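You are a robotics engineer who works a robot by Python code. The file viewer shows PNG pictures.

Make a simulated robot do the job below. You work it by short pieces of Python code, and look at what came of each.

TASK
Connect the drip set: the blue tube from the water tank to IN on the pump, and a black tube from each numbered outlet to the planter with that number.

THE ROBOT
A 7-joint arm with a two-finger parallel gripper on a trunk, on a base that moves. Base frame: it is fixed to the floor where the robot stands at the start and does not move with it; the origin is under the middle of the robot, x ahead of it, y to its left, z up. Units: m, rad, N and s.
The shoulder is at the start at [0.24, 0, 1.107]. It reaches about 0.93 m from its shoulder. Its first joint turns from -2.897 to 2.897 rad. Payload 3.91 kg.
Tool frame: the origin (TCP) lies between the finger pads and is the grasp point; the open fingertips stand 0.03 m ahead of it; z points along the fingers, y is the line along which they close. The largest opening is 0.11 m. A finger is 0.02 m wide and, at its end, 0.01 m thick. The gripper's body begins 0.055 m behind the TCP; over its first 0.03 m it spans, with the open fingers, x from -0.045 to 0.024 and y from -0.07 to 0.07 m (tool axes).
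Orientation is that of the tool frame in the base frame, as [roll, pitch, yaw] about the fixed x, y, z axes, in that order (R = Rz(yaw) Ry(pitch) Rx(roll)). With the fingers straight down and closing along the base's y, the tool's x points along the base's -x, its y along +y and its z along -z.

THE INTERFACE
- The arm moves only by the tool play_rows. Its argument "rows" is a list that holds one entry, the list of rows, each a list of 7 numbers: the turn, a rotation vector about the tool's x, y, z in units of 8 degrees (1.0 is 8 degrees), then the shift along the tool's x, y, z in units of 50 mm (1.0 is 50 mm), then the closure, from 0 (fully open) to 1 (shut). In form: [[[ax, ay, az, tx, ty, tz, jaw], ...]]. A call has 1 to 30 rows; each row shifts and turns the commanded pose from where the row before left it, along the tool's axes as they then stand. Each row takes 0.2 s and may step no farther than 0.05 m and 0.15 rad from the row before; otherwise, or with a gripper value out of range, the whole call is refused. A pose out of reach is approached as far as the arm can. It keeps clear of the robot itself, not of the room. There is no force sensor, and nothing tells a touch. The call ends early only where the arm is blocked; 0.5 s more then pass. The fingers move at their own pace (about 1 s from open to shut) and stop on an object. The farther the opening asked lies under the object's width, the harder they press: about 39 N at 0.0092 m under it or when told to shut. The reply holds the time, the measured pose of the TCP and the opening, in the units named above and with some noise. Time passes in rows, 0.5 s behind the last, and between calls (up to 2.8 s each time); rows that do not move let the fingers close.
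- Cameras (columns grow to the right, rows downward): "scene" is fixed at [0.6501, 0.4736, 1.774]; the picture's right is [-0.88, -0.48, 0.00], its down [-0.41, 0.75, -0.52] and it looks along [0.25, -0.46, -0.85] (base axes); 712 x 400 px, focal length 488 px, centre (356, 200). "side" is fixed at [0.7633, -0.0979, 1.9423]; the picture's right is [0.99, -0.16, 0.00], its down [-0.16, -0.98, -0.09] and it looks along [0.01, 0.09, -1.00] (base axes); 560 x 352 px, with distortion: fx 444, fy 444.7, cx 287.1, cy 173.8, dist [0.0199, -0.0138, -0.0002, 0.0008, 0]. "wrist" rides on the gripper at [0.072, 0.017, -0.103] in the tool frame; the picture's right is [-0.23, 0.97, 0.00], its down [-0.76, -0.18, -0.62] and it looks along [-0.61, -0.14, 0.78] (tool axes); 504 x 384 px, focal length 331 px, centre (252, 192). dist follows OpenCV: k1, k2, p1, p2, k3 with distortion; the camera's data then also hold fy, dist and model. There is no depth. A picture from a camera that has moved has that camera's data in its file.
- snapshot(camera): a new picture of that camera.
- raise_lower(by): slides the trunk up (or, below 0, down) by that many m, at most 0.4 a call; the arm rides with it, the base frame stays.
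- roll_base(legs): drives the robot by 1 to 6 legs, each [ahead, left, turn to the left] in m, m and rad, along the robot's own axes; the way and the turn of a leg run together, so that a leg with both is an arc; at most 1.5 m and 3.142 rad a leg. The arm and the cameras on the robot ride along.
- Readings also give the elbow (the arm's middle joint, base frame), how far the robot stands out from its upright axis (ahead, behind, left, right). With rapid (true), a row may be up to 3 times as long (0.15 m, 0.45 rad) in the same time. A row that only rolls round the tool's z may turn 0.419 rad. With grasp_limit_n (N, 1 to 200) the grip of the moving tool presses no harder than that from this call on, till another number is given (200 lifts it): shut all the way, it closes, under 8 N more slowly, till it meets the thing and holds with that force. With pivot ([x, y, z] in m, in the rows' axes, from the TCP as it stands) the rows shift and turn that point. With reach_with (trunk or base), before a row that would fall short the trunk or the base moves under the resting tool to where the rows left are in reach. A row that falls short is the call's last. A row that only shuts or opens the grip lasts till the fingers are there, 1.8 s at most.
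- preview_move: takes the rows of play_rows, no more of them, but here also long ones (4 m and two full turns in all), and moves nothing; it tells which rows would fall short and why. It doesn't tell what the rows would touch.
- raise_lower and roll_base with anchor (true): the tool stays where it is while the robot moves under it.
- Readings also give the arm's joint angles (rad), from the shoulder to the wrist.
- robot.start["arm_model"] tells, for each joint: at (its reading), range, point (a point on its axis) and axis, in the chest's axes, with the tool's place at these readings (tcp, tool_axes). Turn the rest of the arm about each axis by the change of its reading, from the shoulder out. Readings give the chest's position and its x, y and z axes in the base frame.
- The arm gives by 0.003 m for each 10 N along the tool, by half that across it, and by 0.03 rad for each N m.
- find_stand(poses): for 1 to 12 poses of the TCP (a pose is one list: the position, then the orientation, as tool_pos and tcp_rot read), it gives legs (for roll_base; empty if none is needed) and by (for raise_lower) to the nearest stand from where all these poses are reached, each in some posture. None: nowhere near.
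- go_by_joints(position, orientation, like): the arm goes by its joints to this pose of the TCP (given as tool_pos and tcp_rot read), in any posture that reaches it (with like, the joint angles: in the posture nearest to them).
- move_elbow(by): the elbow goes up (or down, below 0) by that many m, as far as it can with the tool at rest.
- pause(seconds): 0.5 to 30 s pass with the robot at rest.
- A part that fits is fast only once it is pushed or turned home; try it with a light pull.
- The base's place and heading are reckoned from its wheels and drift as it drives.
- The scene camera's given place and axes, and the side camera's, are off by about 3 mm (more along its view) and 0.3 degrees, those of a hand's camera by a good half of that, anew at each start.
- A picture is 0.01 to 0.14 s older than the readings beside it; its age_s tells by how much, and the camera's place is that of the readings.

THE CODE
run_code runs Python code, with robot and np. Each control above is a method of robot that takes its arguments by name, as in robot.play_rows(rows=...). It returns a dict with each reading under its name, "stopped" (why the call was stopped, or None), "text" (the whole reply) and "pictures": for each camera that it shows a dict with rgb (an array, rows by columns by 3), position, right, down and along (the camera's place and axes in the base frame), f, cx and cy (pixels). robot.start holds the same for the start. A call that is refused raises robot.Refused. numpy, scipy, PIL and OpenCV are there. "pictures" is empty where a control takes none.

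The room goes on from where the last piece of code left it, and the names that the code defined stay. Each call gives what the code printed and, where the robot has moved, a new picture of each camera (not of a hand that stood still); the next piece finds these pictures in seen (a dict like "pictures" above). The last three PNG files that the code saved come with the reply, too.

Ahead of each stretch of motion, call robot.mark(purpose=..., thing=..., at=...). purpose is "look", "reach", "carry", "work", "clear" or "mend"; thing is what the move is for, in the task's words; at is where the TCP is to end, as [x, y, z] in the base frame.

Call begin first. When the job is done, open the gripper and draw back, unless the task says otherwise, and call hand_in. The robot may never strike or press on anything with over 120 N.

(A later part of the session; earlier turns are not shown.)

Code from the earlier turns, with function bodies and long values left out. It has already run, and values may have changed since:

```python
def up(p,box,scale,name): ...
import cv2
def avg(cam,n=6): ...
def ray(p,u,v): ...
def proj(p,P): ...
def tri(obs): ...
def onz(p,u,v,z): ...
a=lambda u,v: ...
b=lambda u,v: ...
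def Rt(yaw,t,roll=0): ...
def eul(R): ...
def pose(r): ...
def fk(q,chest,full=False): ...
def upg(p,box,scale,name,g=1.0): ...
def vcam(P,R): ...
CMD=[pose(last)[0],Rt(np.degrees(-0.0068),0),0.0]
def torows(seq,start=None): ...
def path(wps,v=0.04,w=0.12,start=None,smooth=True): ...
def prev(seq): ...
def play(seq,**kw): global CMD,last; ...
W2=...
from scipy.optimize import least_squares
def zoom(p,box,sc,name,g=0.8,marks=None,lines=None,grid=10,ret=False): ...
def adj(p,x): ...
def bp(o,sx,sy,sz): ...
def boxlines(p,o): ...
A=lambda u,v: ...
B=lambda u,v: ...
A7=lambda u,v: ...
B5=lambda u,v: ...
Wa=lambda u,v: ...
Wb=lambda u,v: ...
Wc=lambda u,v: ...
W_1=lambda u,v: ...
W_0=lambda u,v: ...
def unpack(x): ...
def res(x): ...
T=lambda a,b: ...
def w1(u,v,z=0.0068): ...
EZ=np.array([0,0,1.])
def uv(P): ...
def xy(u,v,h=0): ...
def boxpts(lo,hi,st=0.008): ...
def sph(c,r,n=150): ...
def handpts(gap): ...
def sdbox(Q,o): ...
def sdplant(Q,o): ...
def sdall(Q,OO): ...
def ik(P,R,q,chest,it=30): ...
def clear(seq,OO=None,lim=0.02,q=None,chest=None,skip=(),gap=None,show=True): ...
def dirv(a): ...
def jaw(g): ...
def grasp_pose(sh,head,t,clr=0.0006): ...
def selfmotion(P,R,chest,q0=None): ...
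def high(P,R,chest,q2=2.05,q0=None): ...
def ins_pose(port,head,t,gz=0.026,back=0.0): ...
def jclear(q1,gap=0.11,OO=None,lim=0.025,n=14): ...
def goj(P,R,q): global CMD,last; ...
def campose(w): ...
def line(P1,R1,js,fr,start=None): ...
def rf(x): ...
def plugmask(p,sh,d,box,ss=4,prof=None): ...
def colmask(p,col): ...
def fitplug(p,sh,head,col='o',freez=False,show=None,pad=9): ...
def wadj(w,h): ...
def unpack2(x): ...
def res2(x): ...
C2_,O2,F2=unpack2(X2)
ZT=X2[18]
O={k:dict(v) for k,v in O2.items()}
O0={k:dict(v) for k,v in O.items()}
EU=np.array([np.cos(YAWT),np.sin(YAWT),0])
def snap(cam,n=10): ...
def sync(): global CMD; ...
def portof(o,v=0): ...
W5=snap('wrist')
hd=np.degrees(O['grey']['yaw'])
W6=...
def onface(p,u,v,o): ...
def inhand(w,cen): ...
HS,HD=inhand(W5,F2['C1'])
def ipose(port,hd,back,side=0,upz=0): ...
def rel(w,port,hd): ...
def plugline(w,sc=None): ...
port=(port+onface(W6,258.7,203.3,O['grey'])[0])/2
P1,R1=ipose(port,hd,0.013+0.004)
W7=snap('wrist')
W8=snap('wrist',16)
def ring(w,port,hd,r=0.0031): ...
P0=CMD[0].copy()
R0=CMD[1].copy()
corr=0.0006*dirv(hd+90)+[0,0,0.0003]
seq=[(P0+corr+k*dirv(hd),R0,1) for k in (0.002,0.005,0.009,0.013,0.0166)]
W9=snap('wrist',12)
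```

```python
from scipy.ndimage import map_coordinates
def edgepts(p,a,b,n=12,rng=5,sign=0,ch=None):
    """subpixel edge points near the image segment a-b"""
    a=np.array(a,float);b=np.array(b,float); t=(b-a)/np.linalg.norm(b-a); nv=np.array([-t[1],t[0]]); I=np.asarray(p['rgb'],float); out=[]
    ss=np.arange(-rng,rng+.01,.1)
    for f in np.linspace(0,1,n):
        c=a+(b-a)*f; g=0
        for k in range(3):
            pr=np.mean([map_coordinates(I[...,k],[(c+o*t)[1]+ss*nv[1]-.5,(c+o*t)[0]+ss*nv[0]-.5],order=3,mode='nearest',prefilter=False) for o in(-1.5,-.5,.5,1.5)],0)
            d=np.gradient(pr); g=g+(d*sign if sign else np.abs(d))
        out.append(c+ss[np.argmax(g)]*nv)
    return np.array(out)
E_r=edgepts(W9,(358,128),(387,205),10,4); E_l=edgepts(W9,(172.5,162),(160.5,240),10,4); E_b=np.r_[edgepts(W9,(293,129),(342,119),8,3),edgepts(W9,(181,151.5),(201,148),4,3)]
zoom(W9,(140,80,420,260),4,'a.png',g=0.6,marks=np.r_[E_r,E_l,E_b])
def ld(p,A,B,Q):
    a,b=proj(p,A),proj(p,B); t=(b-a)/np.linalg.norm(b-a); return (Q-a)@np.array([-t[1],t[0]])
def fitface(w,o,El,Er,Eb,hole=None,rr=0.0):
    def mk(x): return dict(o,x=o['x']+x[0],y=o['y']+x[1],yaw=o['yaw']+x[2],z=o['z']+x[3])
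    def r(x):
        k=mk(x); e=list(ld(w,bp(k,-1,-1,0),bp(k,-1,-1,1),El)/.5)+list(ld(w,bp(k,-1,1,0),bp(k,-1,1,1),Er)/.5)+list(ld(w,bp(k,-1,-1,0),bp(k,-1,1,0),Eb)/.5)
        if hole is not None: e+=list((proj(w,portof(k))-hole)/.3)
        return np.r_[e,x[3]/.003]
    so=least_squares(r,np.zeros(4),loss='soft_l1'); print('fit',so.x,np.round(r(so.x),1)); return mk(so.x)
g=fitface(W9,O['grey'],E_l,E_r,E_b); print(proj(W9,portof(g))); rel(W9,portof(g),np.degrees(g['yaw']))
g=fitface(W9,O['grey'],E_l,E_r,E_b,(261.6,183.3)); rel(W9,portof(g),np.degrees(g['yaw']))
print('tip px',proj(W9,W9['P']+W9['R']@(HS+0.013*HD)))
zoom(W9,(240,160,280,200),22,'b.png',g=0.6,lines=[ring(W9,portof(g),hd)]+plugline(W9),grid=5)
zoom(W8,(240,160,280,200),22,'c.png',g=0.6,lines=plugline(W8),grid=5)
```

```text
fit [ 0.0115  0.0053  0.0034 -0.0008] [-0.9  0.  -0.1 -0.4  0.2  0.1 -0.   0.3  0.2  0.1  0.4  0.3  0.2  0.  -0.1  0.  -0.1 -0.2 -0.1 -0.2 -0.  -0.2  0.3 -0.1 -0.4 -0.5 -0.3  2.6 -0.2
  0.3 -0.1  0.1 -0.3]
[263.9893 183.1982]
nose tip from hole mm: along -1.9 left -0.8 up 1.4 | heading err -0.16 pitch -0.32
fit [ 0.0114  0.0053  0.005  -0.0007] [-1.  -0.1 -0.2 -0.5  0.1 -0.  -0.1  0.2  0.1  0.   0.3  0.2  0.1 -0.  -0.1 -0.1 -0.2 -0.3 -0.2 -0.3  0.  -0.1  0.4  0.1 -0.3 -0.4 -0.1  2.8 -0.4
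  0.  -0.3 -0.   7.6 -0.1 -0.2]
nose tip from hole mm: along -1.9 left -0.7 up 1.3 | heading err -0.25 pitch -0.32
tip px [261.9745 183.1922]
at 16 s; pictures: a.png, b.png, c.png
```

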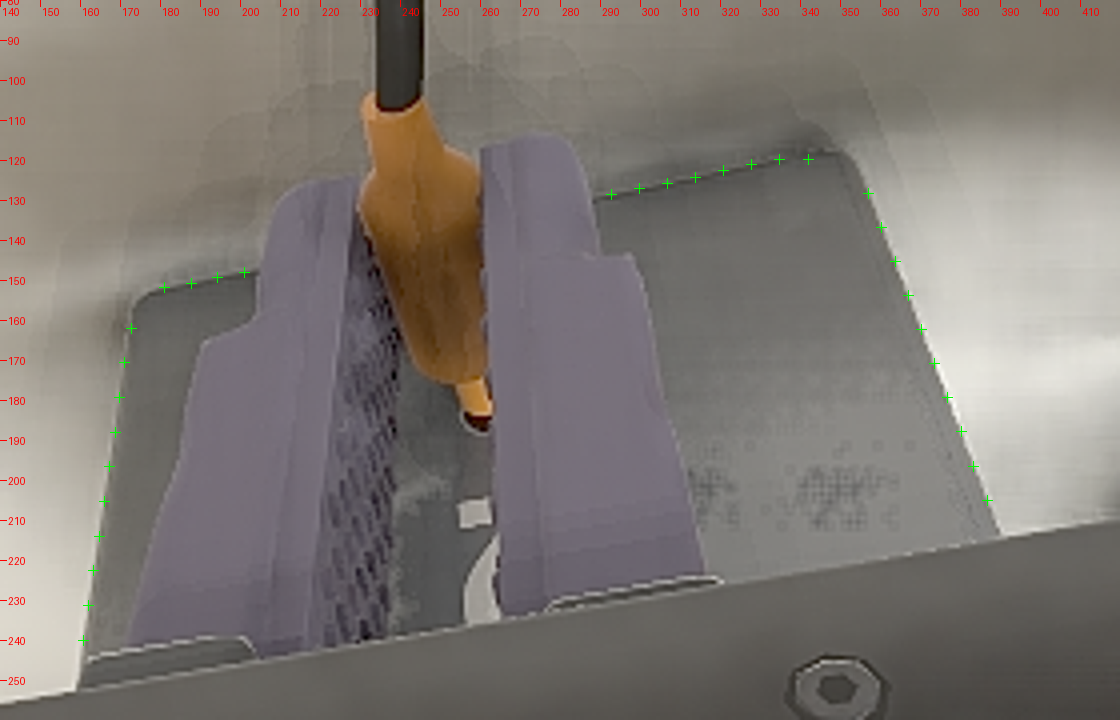

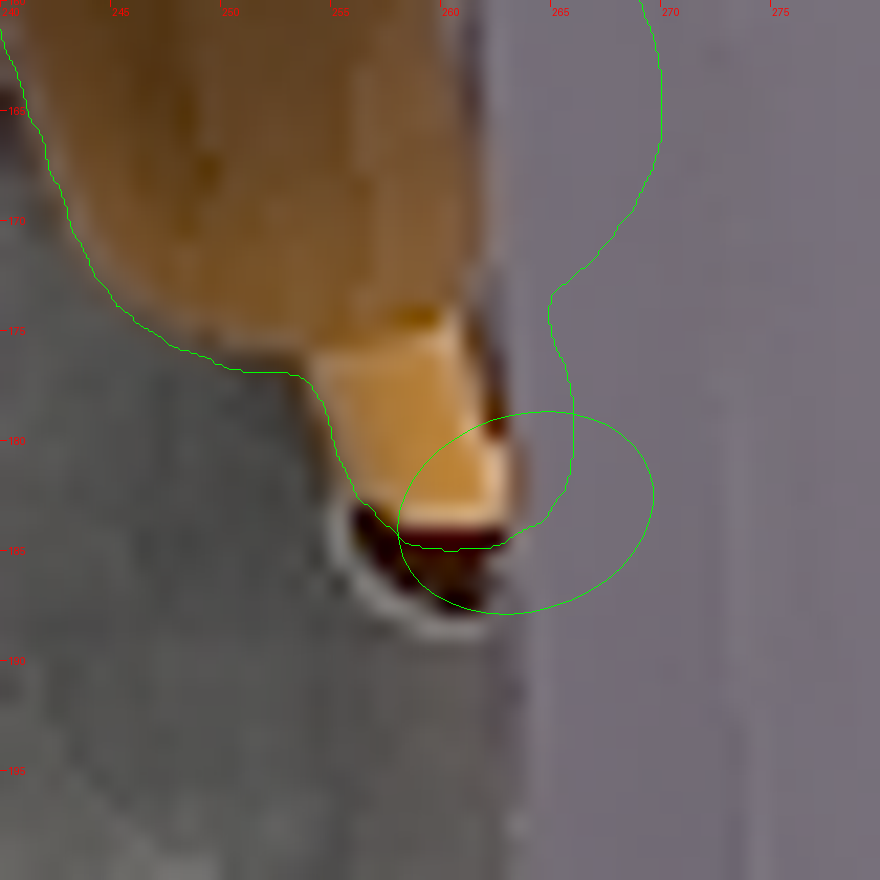

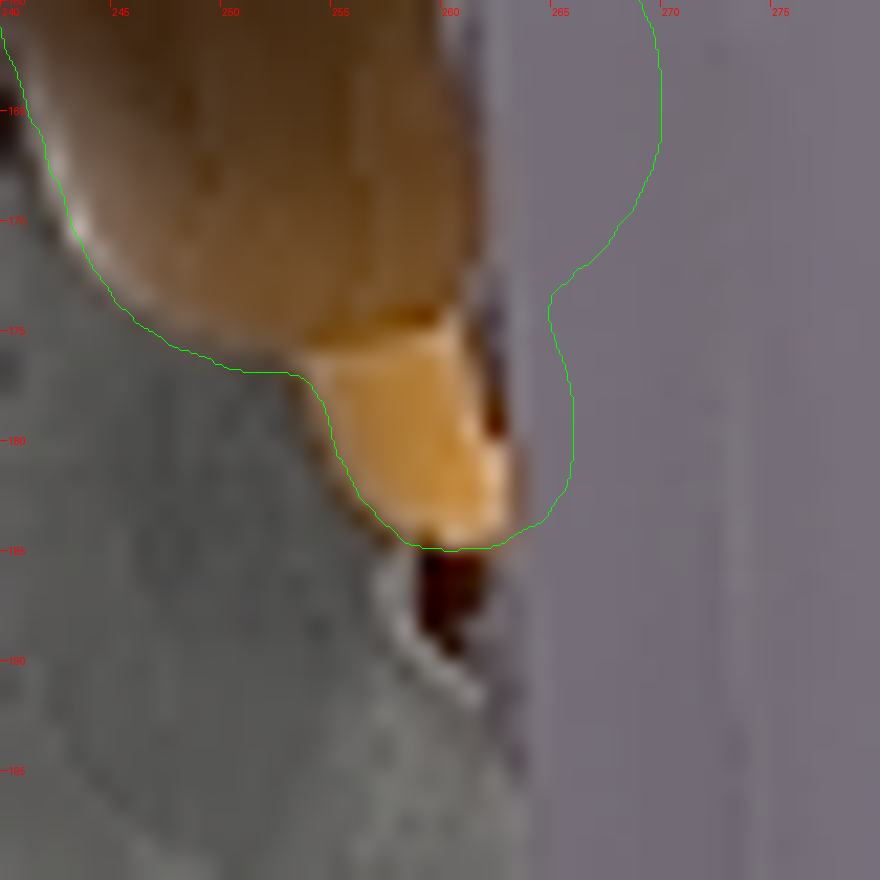

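```python
E8r=edgepts(W8,(359,130),(387,205),10,4); E8l=edgepts(W8,(173.5,165),(162,240),10,4); E8b=np.r_[edgepts(W8,(293,132),(342,122),8,3),edgepts(W8,(181,155),(201,151),4,3)]
g8=fitface(W8,O['grey'],E8l,E8r,E8b); print(proj(W8,portof(g8))); rel(W8,portof(g8),np.degrees(g8['yaw']))
zoom(W6,(150,100,400,260),4,'a.png',g=0.6,lines=boxlines(W6,O['grey']))
zoom(W8,(150,100,400,260),4,'b.png',g=0.6,marks=np.r_[E8r,E8l,E8b])
D9=snap('side'); S9=snap('scene')
zoom(D9,(310,140,420,245),9,'c.png',lines=boxlines(D9,O['grey']))
```

```text
fit [-0.0002  0.0027 -0.0019 -0.0011] [-0.1 -0.  -0.2 -0.3 -0.   0.1  0.4  0.2 -0.1 -0.   0.6  0.1  0.3  0.  -0.   0.1 -0.1 -0.1 -0.2 -0.4  0.4 -0.2  0.  -0.2 -0.2 -0.  -0.2  0.4  0.
 -0.1  0.1 -0.  -0.4]
[266.42   186.2853]
nose tip from hole mm: along -3.3 left -1.7 up 0.2 | heading err 0.17 pitch 0.03
at 16 s; pictures: a.png, b.png, c.png
```

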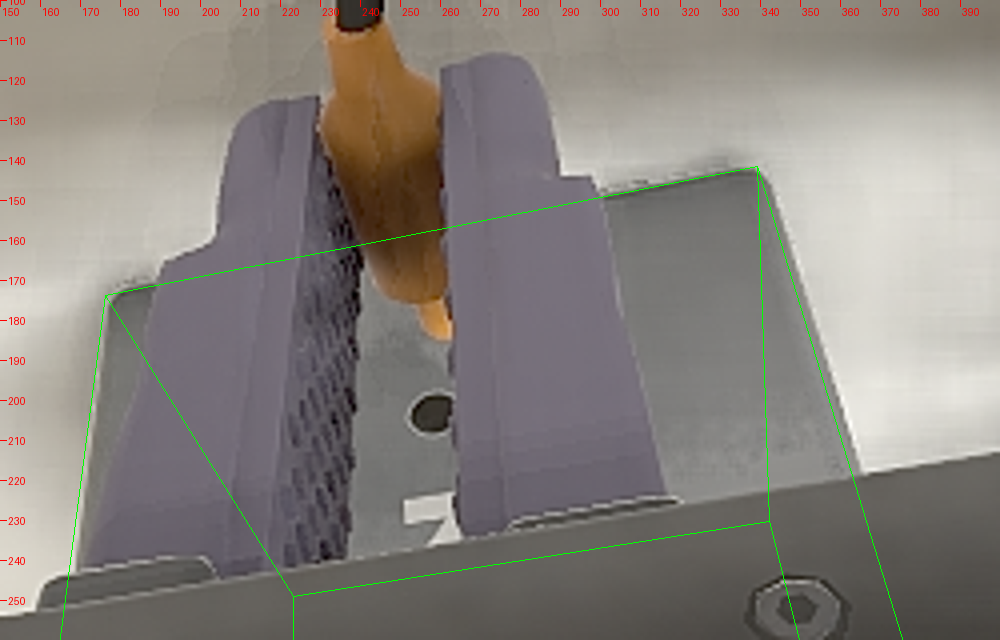

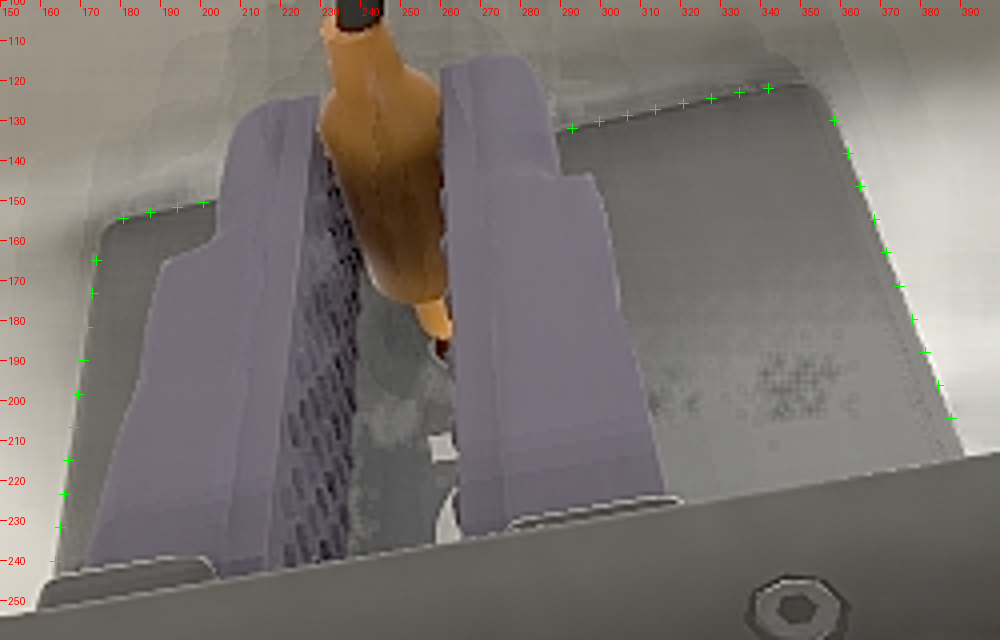

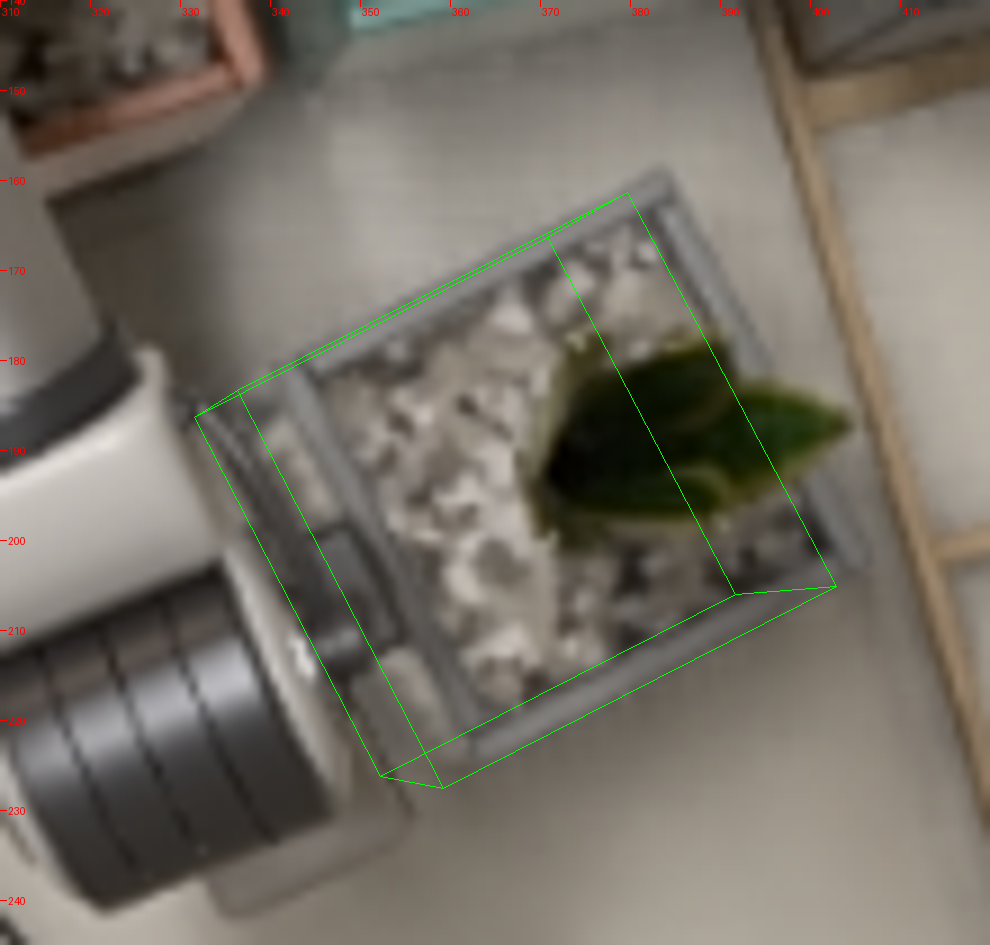

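```python
P0=CMD[0].copy(); R0=CMD[1].copy(); f=dirv(hd)
seq=[(P0-0.0015*f+[0,0,0.0015],R0,1)]+[(P0+[0,0,0.0015]+k*f,R0,1) for k in (0.0,0.003,0.006)]
robot.mark(purpose="work",thing="press the black tube's plug into planter 2",at=seq[-1][0].tolist())
play(seq); W10=snap('wrist',12); e=W10['P']-CMD[0]; print('dev along,left,up',e@f,e@dirv(hd+90),e[2]); rel(W10,port,hd)
zoom(W10,(140,80,420,260),4,'a.png',g=0.6,marks=np.r_[E_r,E_l,E_b])
zoom(W10,(240,160,280,215),18,'b.png',g=0.6,lines=plugline(W10),grid=5)
```

```text
t 17.2 pos [ 0.8876 -0.1042  0.9241] err mm [-0.3 -0.4  2. ] rot err deg [-0.03  0.36  0.11] gap 0.0125 q [-0.576, 1.885, 1.763, 1.88, 1.543, 1.302, 1.527] elbow [0.7004, 0.2023, 1.2128] stopped None
dev along,left,up -0.0005788266682466992 -0.0005237834725566982 0.0010843848427285474
nose tip from hole mm: along 19.2 left 0.8 up 2.1 | heading err 0.05 pitch -0.37
at 17 s; pictures: scene, wrist, side, a.png, b.png
```

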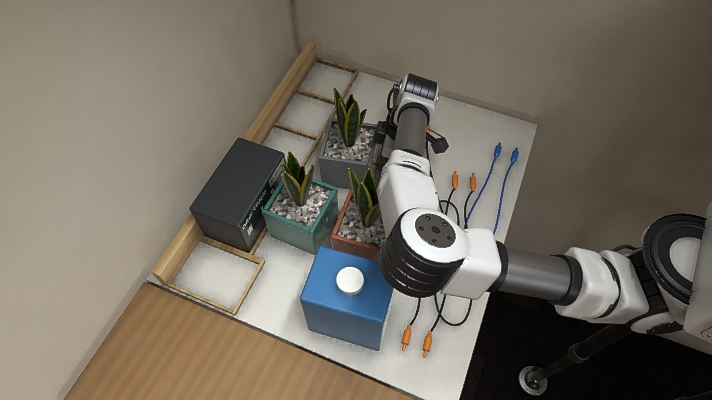

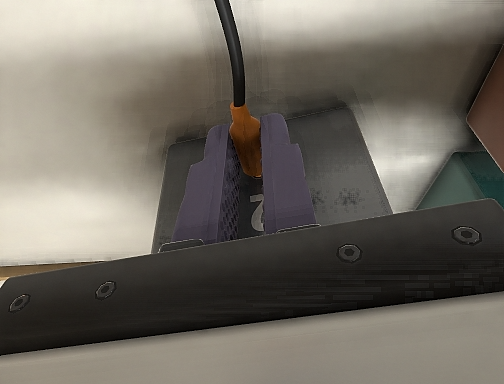

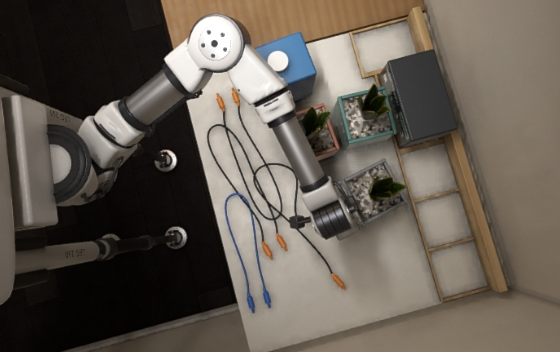

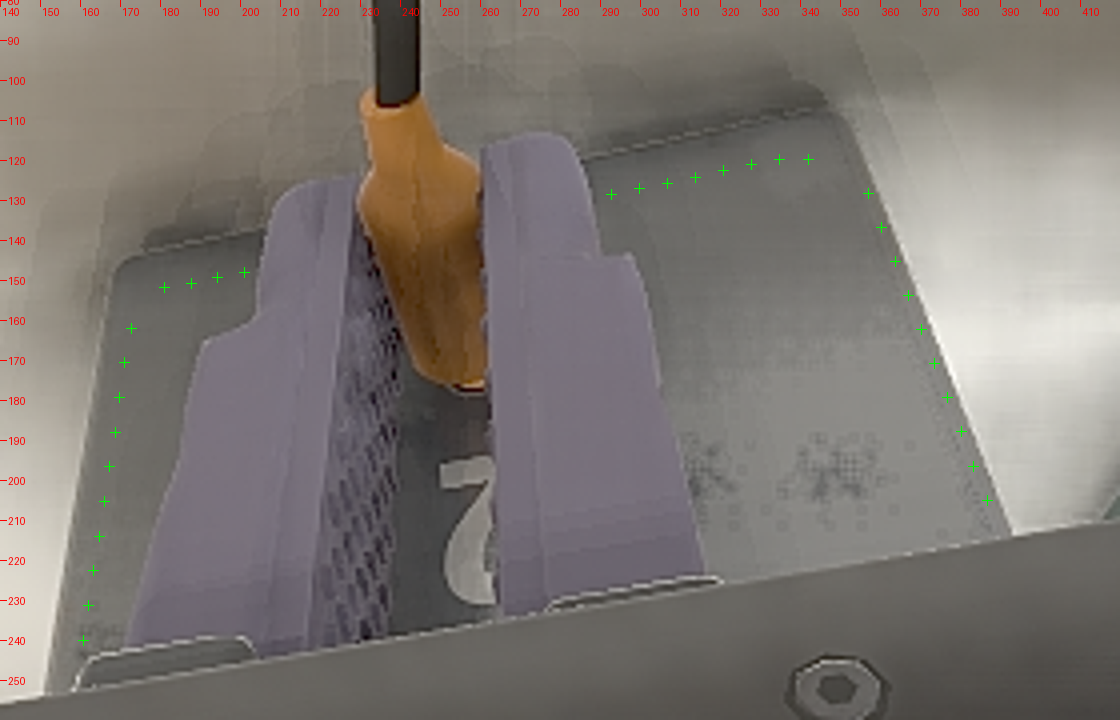

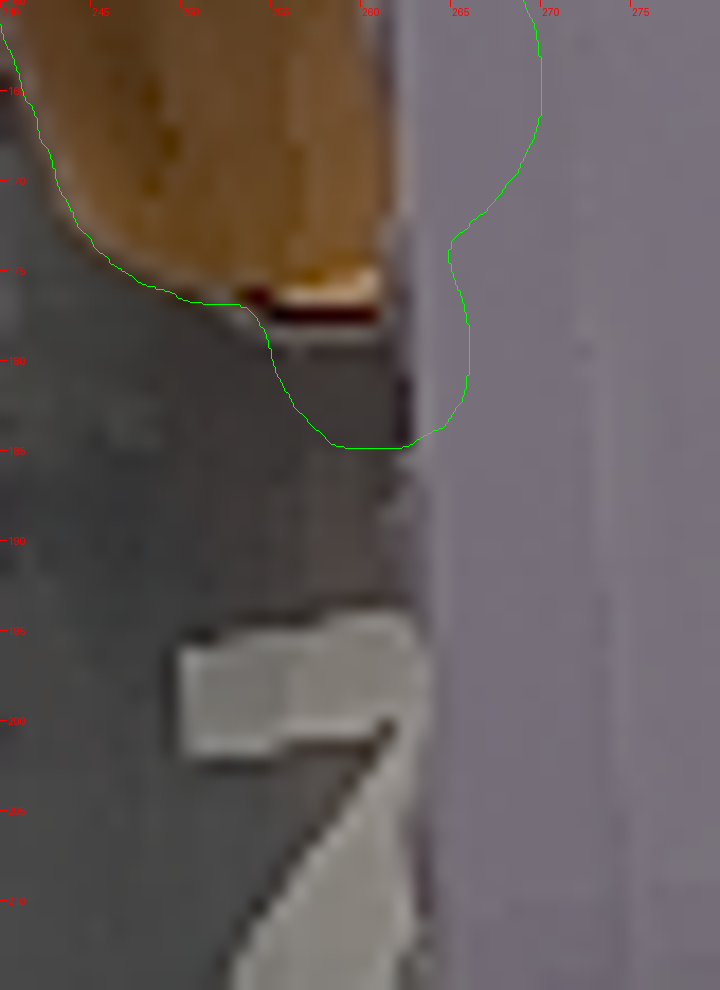

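```python
P0=CMD[0].copy(); R0=CMD[1].copy()
seq=[(P0+[0,0,0.0005]+k*f,R0,1) for k in (0.003,0.006,0.009)]
robot.mark(purpose="work",thing="press the black tube's plug into planter 2",at=seq[-1][0].tolist())
play(seq); W11=snap('wrist',12); e=W11['P']-CMD[0]; print('dev along,left,up',e@f,e@dirv(hd+90),e[2]); rel(W11,port,hd)
zoom(W11,(140,80,420,260),4,'a.png',g=0.6,marks=np.r_[E_r,E_l,E_b])
zoom(W11,(240,160,280,215),18,'b.png',g=0.6,lines=plugline(W11),grid=5)
```

```text
t 18.2 pos [ 0.8959 -0.1006  0.925 ] err mm [-0.6  0.5  2.4] rot err deg [-0.06  0.47  0.11] gap 0.0125 q [-0.576, 1.88, 1.765, 1.855, 1.541, 1.3, 1.553] elbow [0.7002, 0.2073, 1.21] stopped None
dev along,left,up -0.0017463205162669322 0.0018146789484899146 0.0013103030275172234
nose tip from hole mm: along 27.0 left 3.1 up 2.7 | heading err -0.03 pitch -0.48
at 18 s; pictures: scene, wrist, side, a.png, b.png
```

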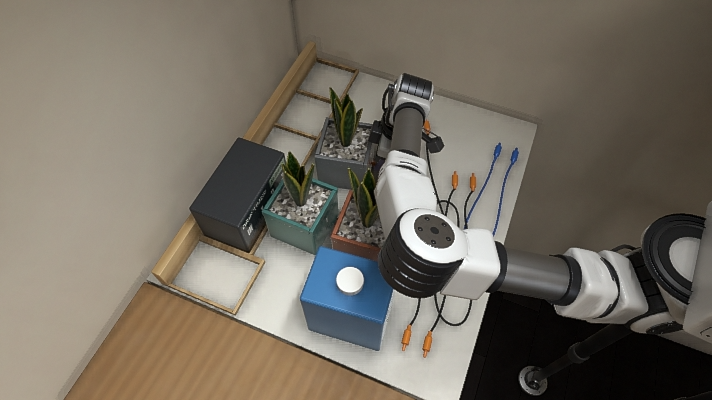

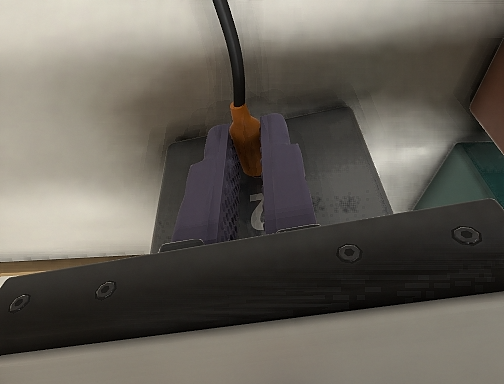

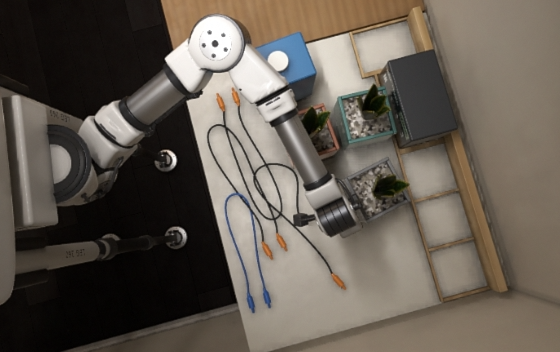

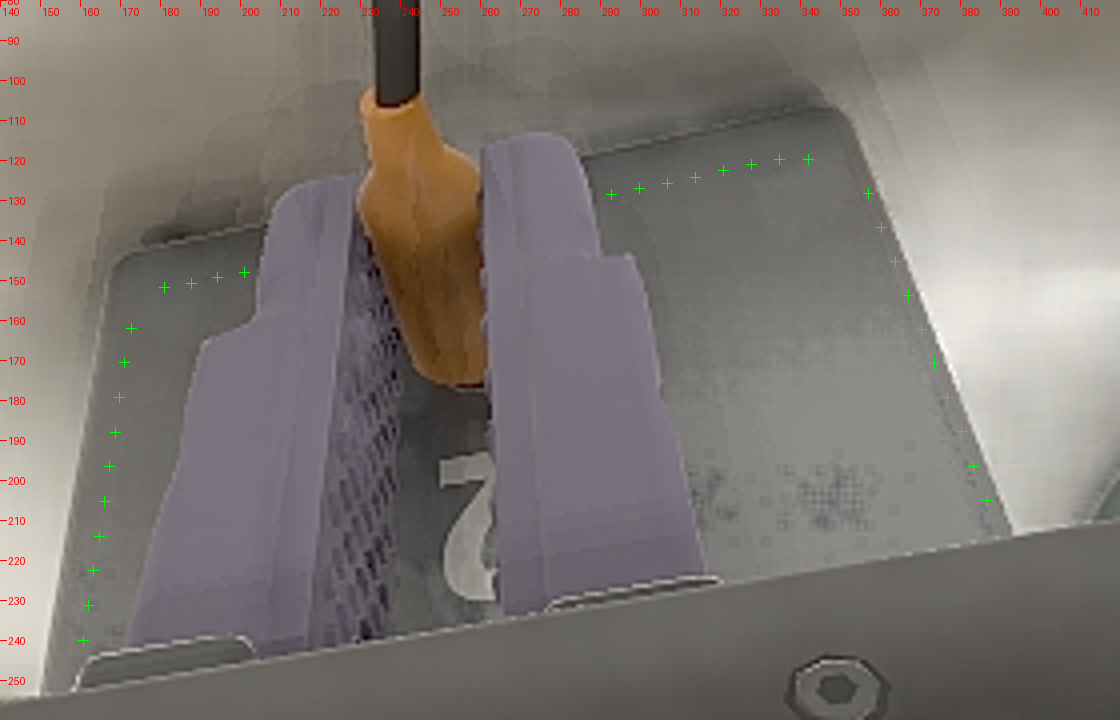

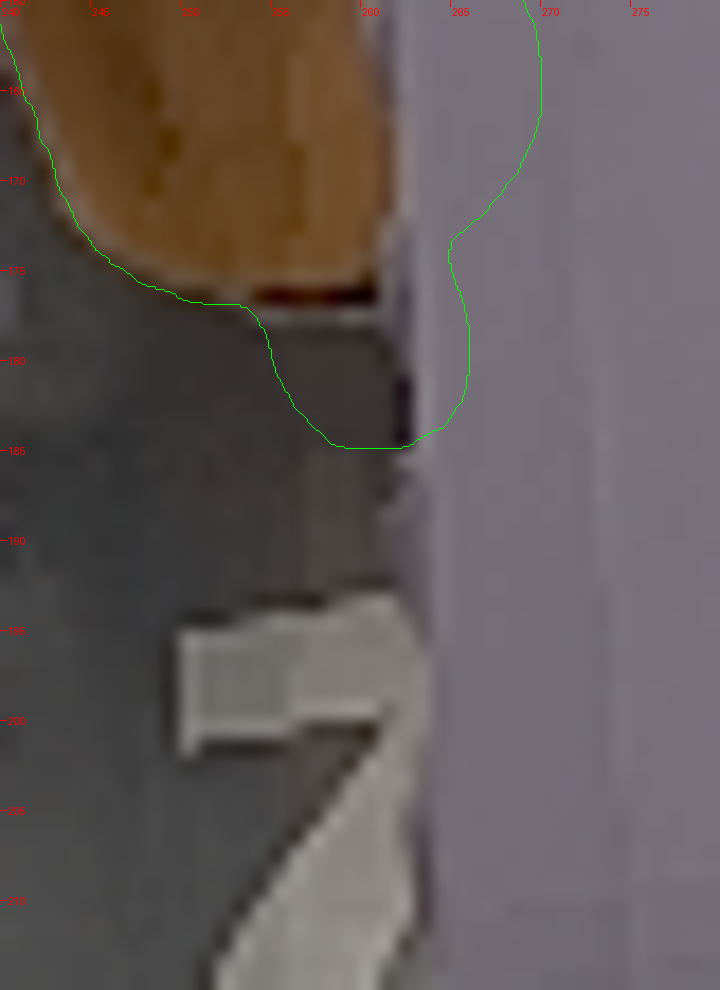

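```python
D11=snap('side',16); S11=snap('scene',16)
def fitrim(p,o,segs,rng=3,show=None):
    """refine x,y,yaw of a planter from the look of its top, against the start picture"""
    pass
REF={'side':(C2_['SD']),'scene':(C2_['SC'])}
def track(n,pics,guess,mask_fn=None):
    """planter pose by matching its top (rim and pebbles) with the start pictures"""
    o0=O0[n]; g=np.linspace(-.96,.96,44); a,b=[k.ravel() for k in np.meshgrid(g,g)]
    rimz=np.maximum(abs(a),abs(b))>0.87; keep=(np.hypot(a,b)>0.35)
    if n=='tank': rimz[:]=True; a*=1.12;b*=1.12; keep[:]=True
    def pts(o):
        c,s_=np.cos(o['yaw']),np.sin(o['yaw']); x=a*o['d']/2;y=b*o['w']/2
        return np.stack([o['x']+c*x-s_*y,o['y']+s_*x+c*y,o['z']+o['h']-np.where(rimz,0,0.014)],1)[keep]
    def samp(I,q): return np.stack([map_coordinates(I[...,k],[q[:,1]-.5,q[:,0]-.5],order=1,mode='nearest') for k in range(3)],1)
    def nrm(p,sg):
        I=np.log(np.asarray(p['rgb'],np.float32)+15); return cv2.GaussianBlur(I,(0,0),sg)-cv2.GaussianBlur(I,(0,0),6)
    x=np.array([guess['x'],guess['y'],guess['yaw']])
    for sg in (2.0,0.8):
        T=[(nrm(p,sg),p,samp(nrm(REF[c],sg),proj(REF[c],pts(o0)))) for c,p in pics.items()]
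        def r(x):
            o=dict(o0,x=x[0],y=x[1],yaw=x[2]); return np.concatenate([(samp(I,proj(p,pts(o)))-t).ravel() for I,p,t in T])
        x=least_squares(r,x,loss='cauchy',f_scale=0.06,x_scale=[.001,.001,.02],diff_step=None).x
    o=dict(o0,x=x[0],y=x[1],yaw=x[2]); c=uv([x[0],x[1],ZT])
    print(n,'xy',x[:2],'uv',c[:2],'yaw',round(np.degrees(x[2]),1),'moved mm',round(np.hypot(x[0]-o0['x'],x[1]-o0['y'])*1e3,1),'turned',round(np.degrees(x[2]-o0['yaw']),1))
    return o
gs=dict(O['grey']); gs['x']+=0.018*f[0]; gs['y']+=0.018*f[1]
O['grey']=track('grey',{'side':D11,'scene':S11},gs)
print('back corners',uv(bp(O['grey'],1,-1,0)),uv(bp(O['grey'],1,1,0)))
bar=[onz(W2 and C2_['W2'],*Wb(u,v)[1:],ZT) for u,v in [(840,455),(975,456)]]; print('bar foot',[uv(b) for b in bar])
print([uv(onz(C2_['W2'],u,v,ZT)) for u,v in [(5,184.5),(60,184.5)]])
q,d=ray(C2_['W2'],*Wb(900,497)[1:]); Pb=q+d*((bar[0]-q)@EU)/(d@EU); print('bar top',uv(Pb))
zoom(D11,(310,130,440,260),8,'a.png',lines=boxlines(D11,O['grey'])+[[proj(D11,xy(uv(bar[0])[0],v)) for v in(-0.05,-0.4)]])
```

```text
grey xy [ 0.9737 -0.078 ] uv [-0.1005 -0.1783] yaw 18.1 moved mm 21.2 turned 0.6
back corners [-0.0357 -0.2198  0.    ] [-0.0592 -0.1134  0.    ]
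bar foot [array([-0.0138, -0.0987,  0.    ]), array([-0.0133, -0.0654,  0.    ])]
[array([-0.0151, -0.3845,  0.    ]), array([-0.0154, -0.3179,  0.    ])]
bar top [-0.0138 -0.0851  0.0107]
at 18 s; pictures: a.png
```

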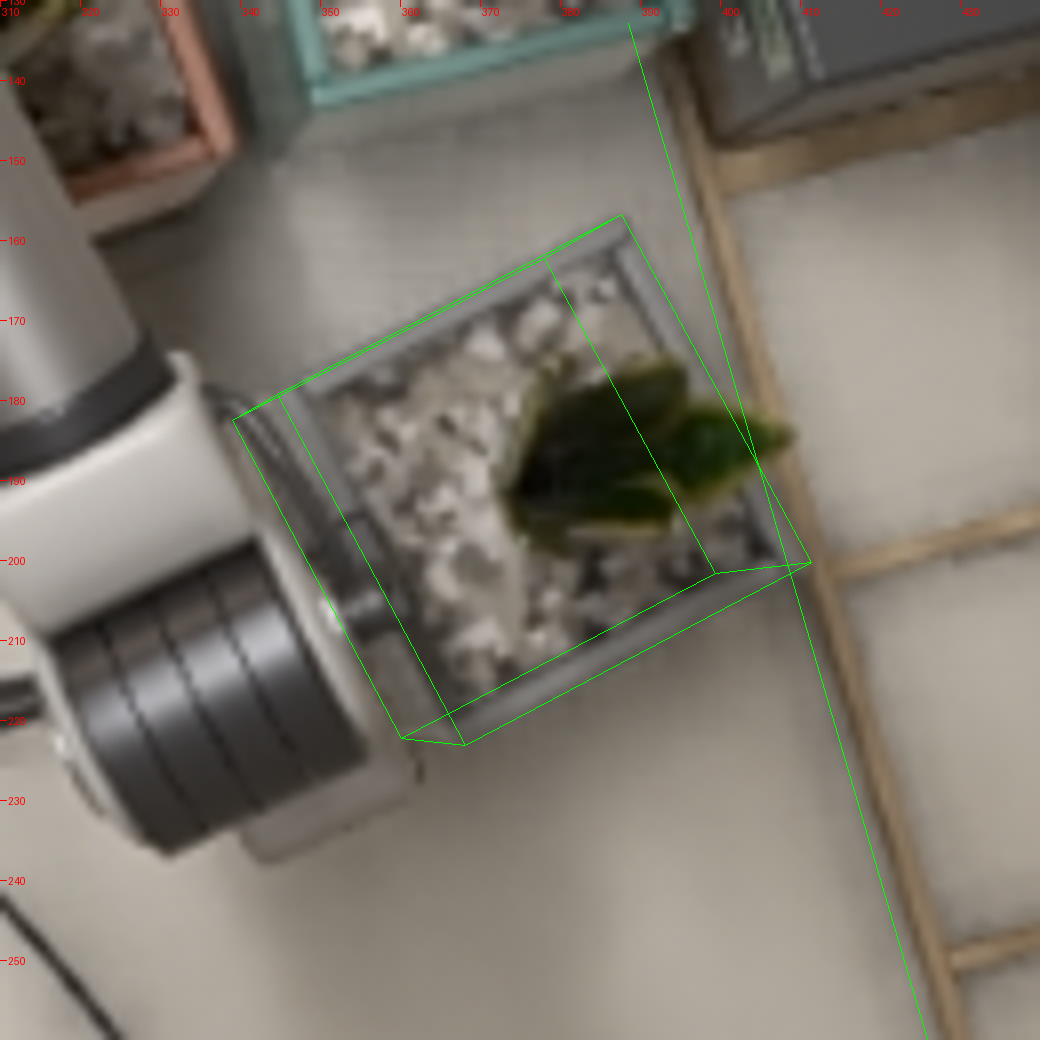

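```python
P0=CMD[0].copy(); R0=CMD[1].copy()
seq=[(P0+[0,0,0.0007]+k*f,R0,1) for k in (0.005,0.012,0.019,0.023,0.026,0.028)]
robot.mark(purpose="work",thing="press the black tube's plug home in planter 2",at=seq[-1][0].tolist())
play(seq); W12=snap('wrist',12); e=W12['P']-CMD[0]; print('dev along,left,up',e@f,e@dirv(hd+90),e[2]); rel(W12,port,hd)
zoom(W12,(140,80,420,260),4,'a.png',g=0.6,marks=np.r_[E_r,E_l,E_b])
zoom(W12,(240,160,280,215),18,'b.png',g=0.6,lines=plugline(W12),grid=5)
def both(n=8): return {'side':snap('side',n),'scene':snap('scene',n)}
gs=dict(O['grey']); gs['x']+=0.022*f[0]; gs['y']+=0.022*f[1]
O['grey']=track('grey',both(),gs); print('back corners',uv(bp(O['grey'],1,-1,0)),uv(bp(O['grey'],1,1,0)))
```

```text
t 19.7 pos [ 0.9207 -0.0938  0.924 ] err mm [-2.5 -1.1  0.7] rot err deg [-0.14  0.51 -0.13] gap 0.0125 q [-0.562, 1.864, 1.775, 1.77, 1.534, 1.302, 1.627] elbow [0.7049, 0.1985, 1.2043] stopped None
dev along,left,up -0.003864171026416885 0.0005544998773015349 -0.000945201245749705
nose tip from hole mm: along 52.8 left 1.9 up 1.0 | heading err 0.02 pitch -0.69
grey xy [ 0.9987 -0.0711] uv [-0.0749 -0.174 ] yaw 18.4 moved mm 47.2 turned 0.9
back corners [-0.0099 -0.2151  0.    ] [-0.0339 -0.1089  0.    ]
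at 20 s; pictures: scene, wrist, side, a.png, b.png
```

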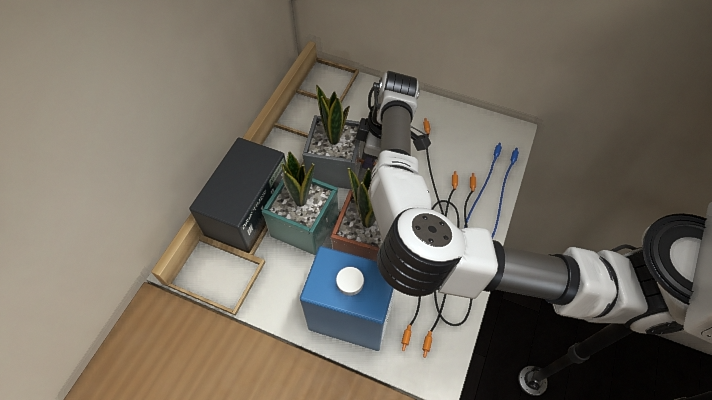

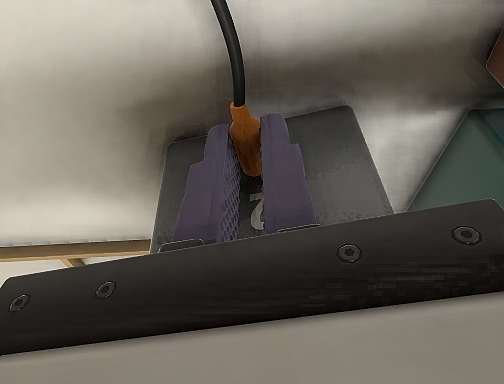

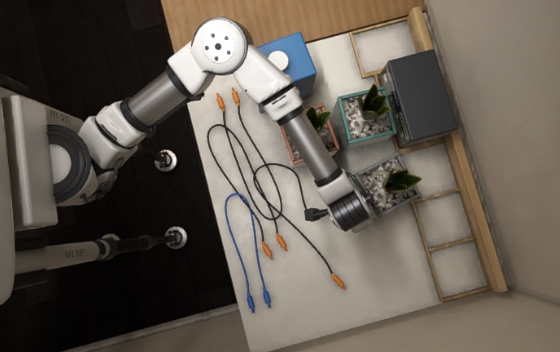

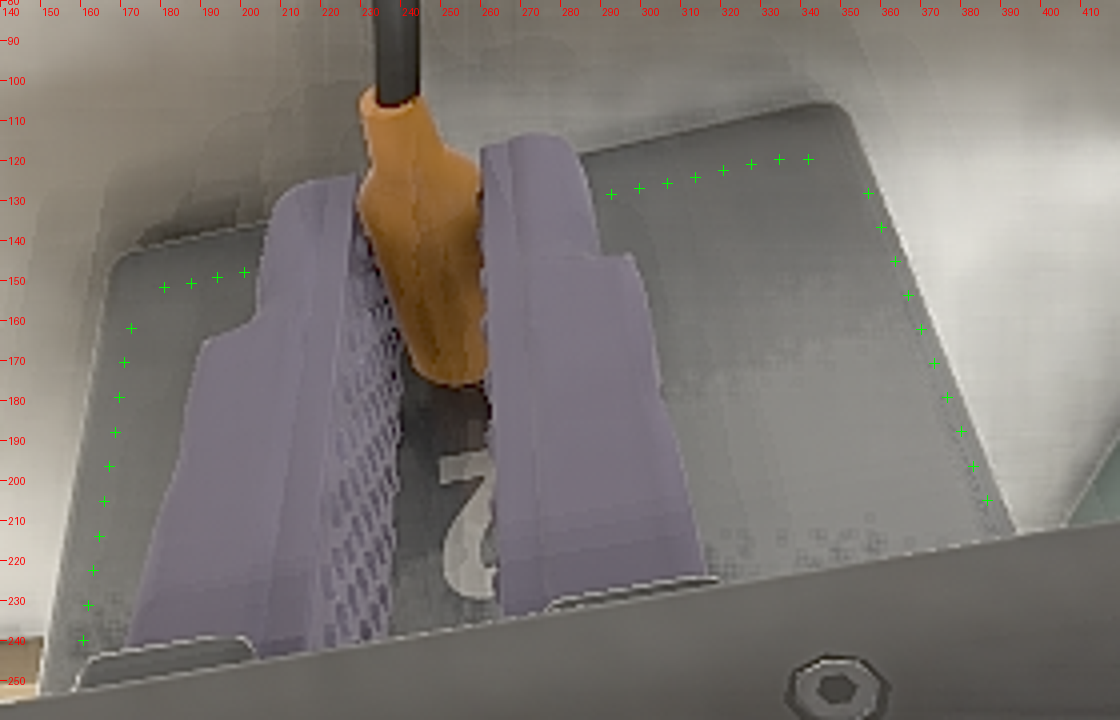

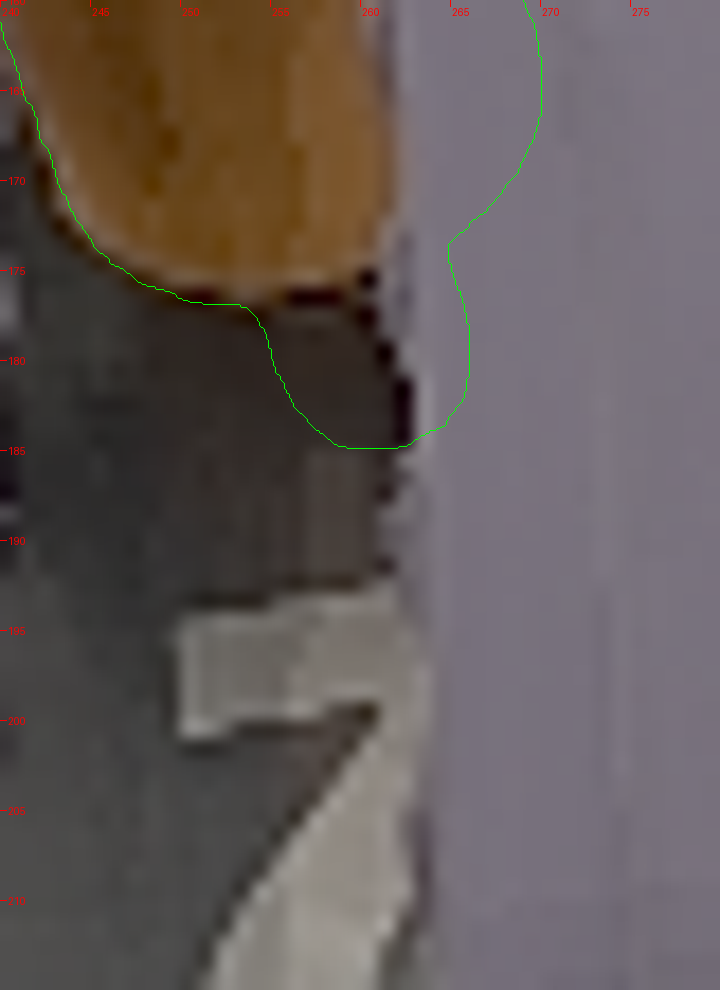

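```python
P0=CMD[0].copy(); R0=CMD[1].copy()
seq=[(P0+k*f,R0,1) for k in (0.002,0.004,0.0055)]
robot.mark(purpose="work",thing="press the black tube's plug home in planter 2",at=seq[-1][0].tolist())
play(seq); W13=snap('wrist',12); e=W13['P']-CMD[0]; print('dev along,left,up',e@f,e@dirv(hd+90),e[2]); rel(W13,port,hd)
zoom(W13,(140,80,420,260),4,'a.png',g=0.6,marks=np.r_[E_r,E_l,E_b])
zoom(W13,(240,160,280,215),18,'b.png',g=0.6,lines=plugline(W13),grid=5)
O['grey']=track('grey',both(),O['grey']); print('back corners',uv(bp(O['grey'],1,-1,0)),uv(bp(O['grey'],1,1,0)))
```

```text
t 20.4 pos [ 0.9245 -0.0916  0.9249] err mm [-4.  -0.5  1.6] rot err deg [-0.14  0.69 -0.06] gap 0.0125 q [-0.559, 1.861, 1.775, 1.754, 1.529, 1.304, 1.641] elbow [0.7085, 0.1988, 1.2046] stopped None
dev along,left,up -0.0052864382984301565 -0.0011986964305239275 0.00043233621448501847
nose tip from hole mm: along 56.8 left 0.0 up 2.4 | heading err -0.12 pitch -0.76
grey xy [ 0.9988 -0.0711] uv [-0.0748 -0.174 ] yaw 18.6 moved mm 47.3 turned 1.1
back corners [-0.0097 -0.215   0.    ] [-0.034  -0.1088  0.    ]
at 20 s; pictures: scene, wrist, side, a.png, b.png
```

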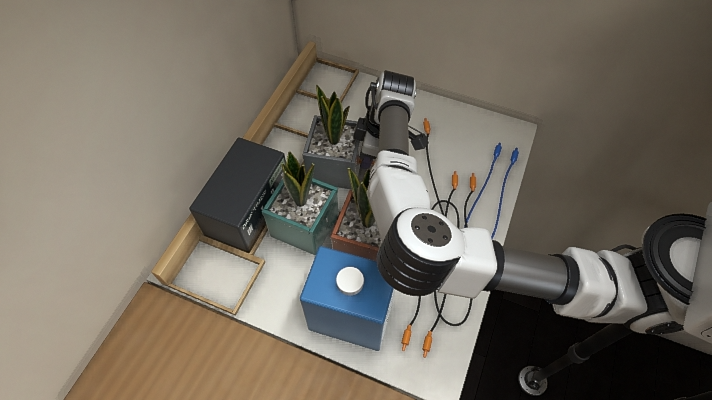

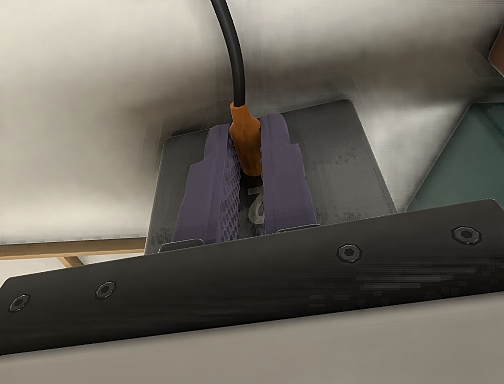

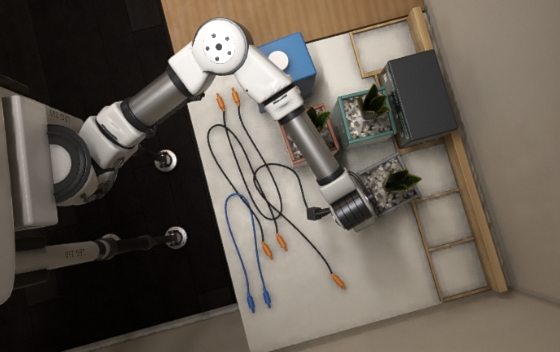

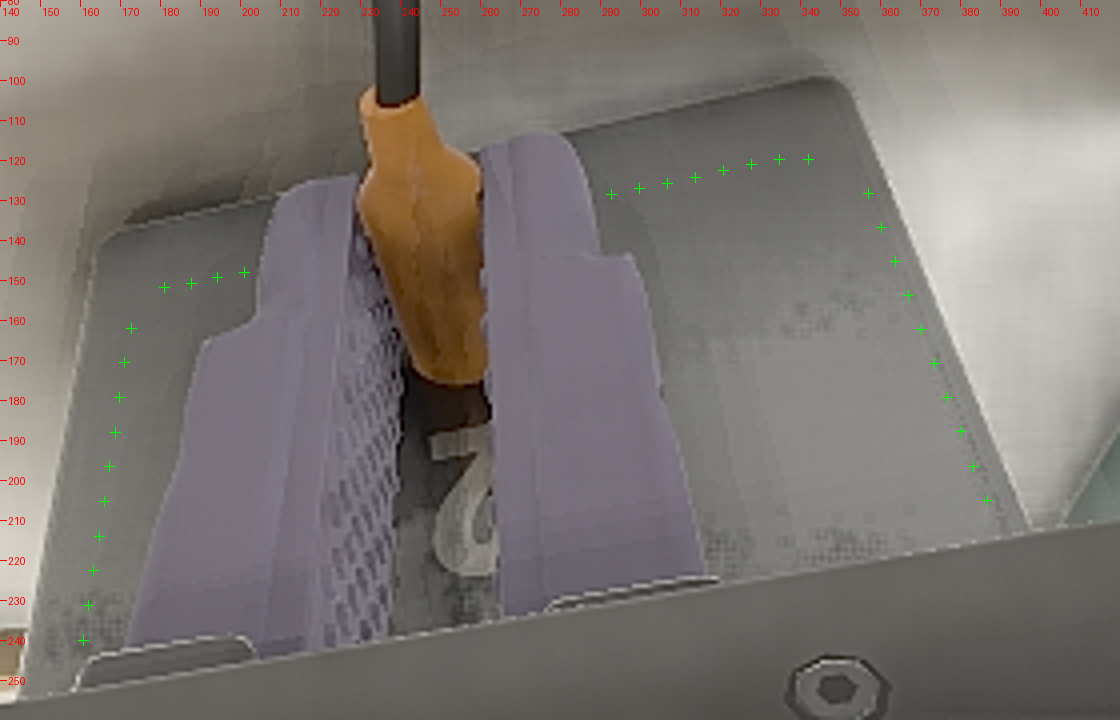

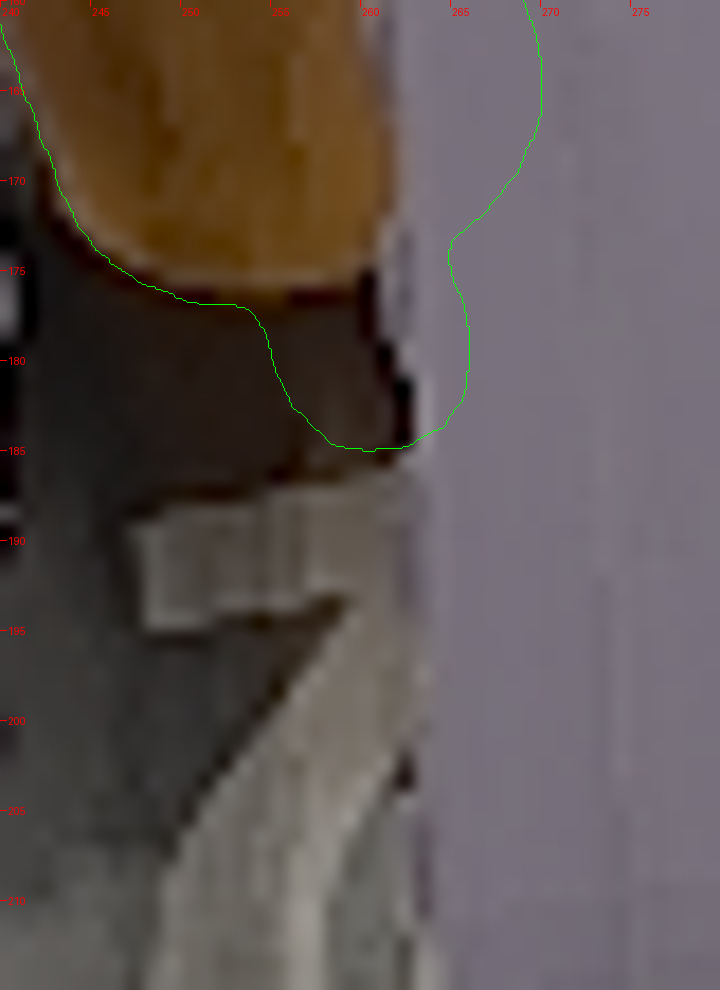

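```python
P0=CMD[0].copy(); R0=CMD[1].copy()
seq=[(P0-k*f+[0,0,0.0003],R0,1) for k in (0.003,0.006,0.009,0.012)]
robot.mark(purpose="work",thing="light pull on the plug in planter 2",at=seq[-1][0].tolist())
play(seq); W14=snap('wrist',12); e=W14['P']-CMD[0]; print('dev along,left,up',e@f,e@dirv(hd+90),e[2]); rel(W14,port,hd)
zoom(W14,(240,160,280,215),18,'b.png',g=0.6,lines=plugline(W14),grid=5)
O['grey']=track('grey',both(),O['grey'])
```

```text
t 21.6 pos [ 0.9178 -0.0935  0.9231] err mm [ 0.8  1.2 -0.5] rot err deg [ 0.12 -0.13 -0.01] gap 0.0125 q [-0.567, 1.869, 1.775, 1.787, 1.546, 1.299, 1.609] elbow [0.7064, 0.2036, 1.2074] stopped None
dev along,left,up 0.0019154522993568323 0.00037479841145096696 -0.00013355775786794144
nose tip from hole mm: along 52.4 left 1.7 up 2.6 | heading err 0.02 pitch 0.06
grey xy [ 0.9945 -0.0713] uv [-0.0792 -0.1737] yaw 17.7 moved mm 43.1 turned 0.2
at 22 s; pictures: scene, wrist, side, b.png
```

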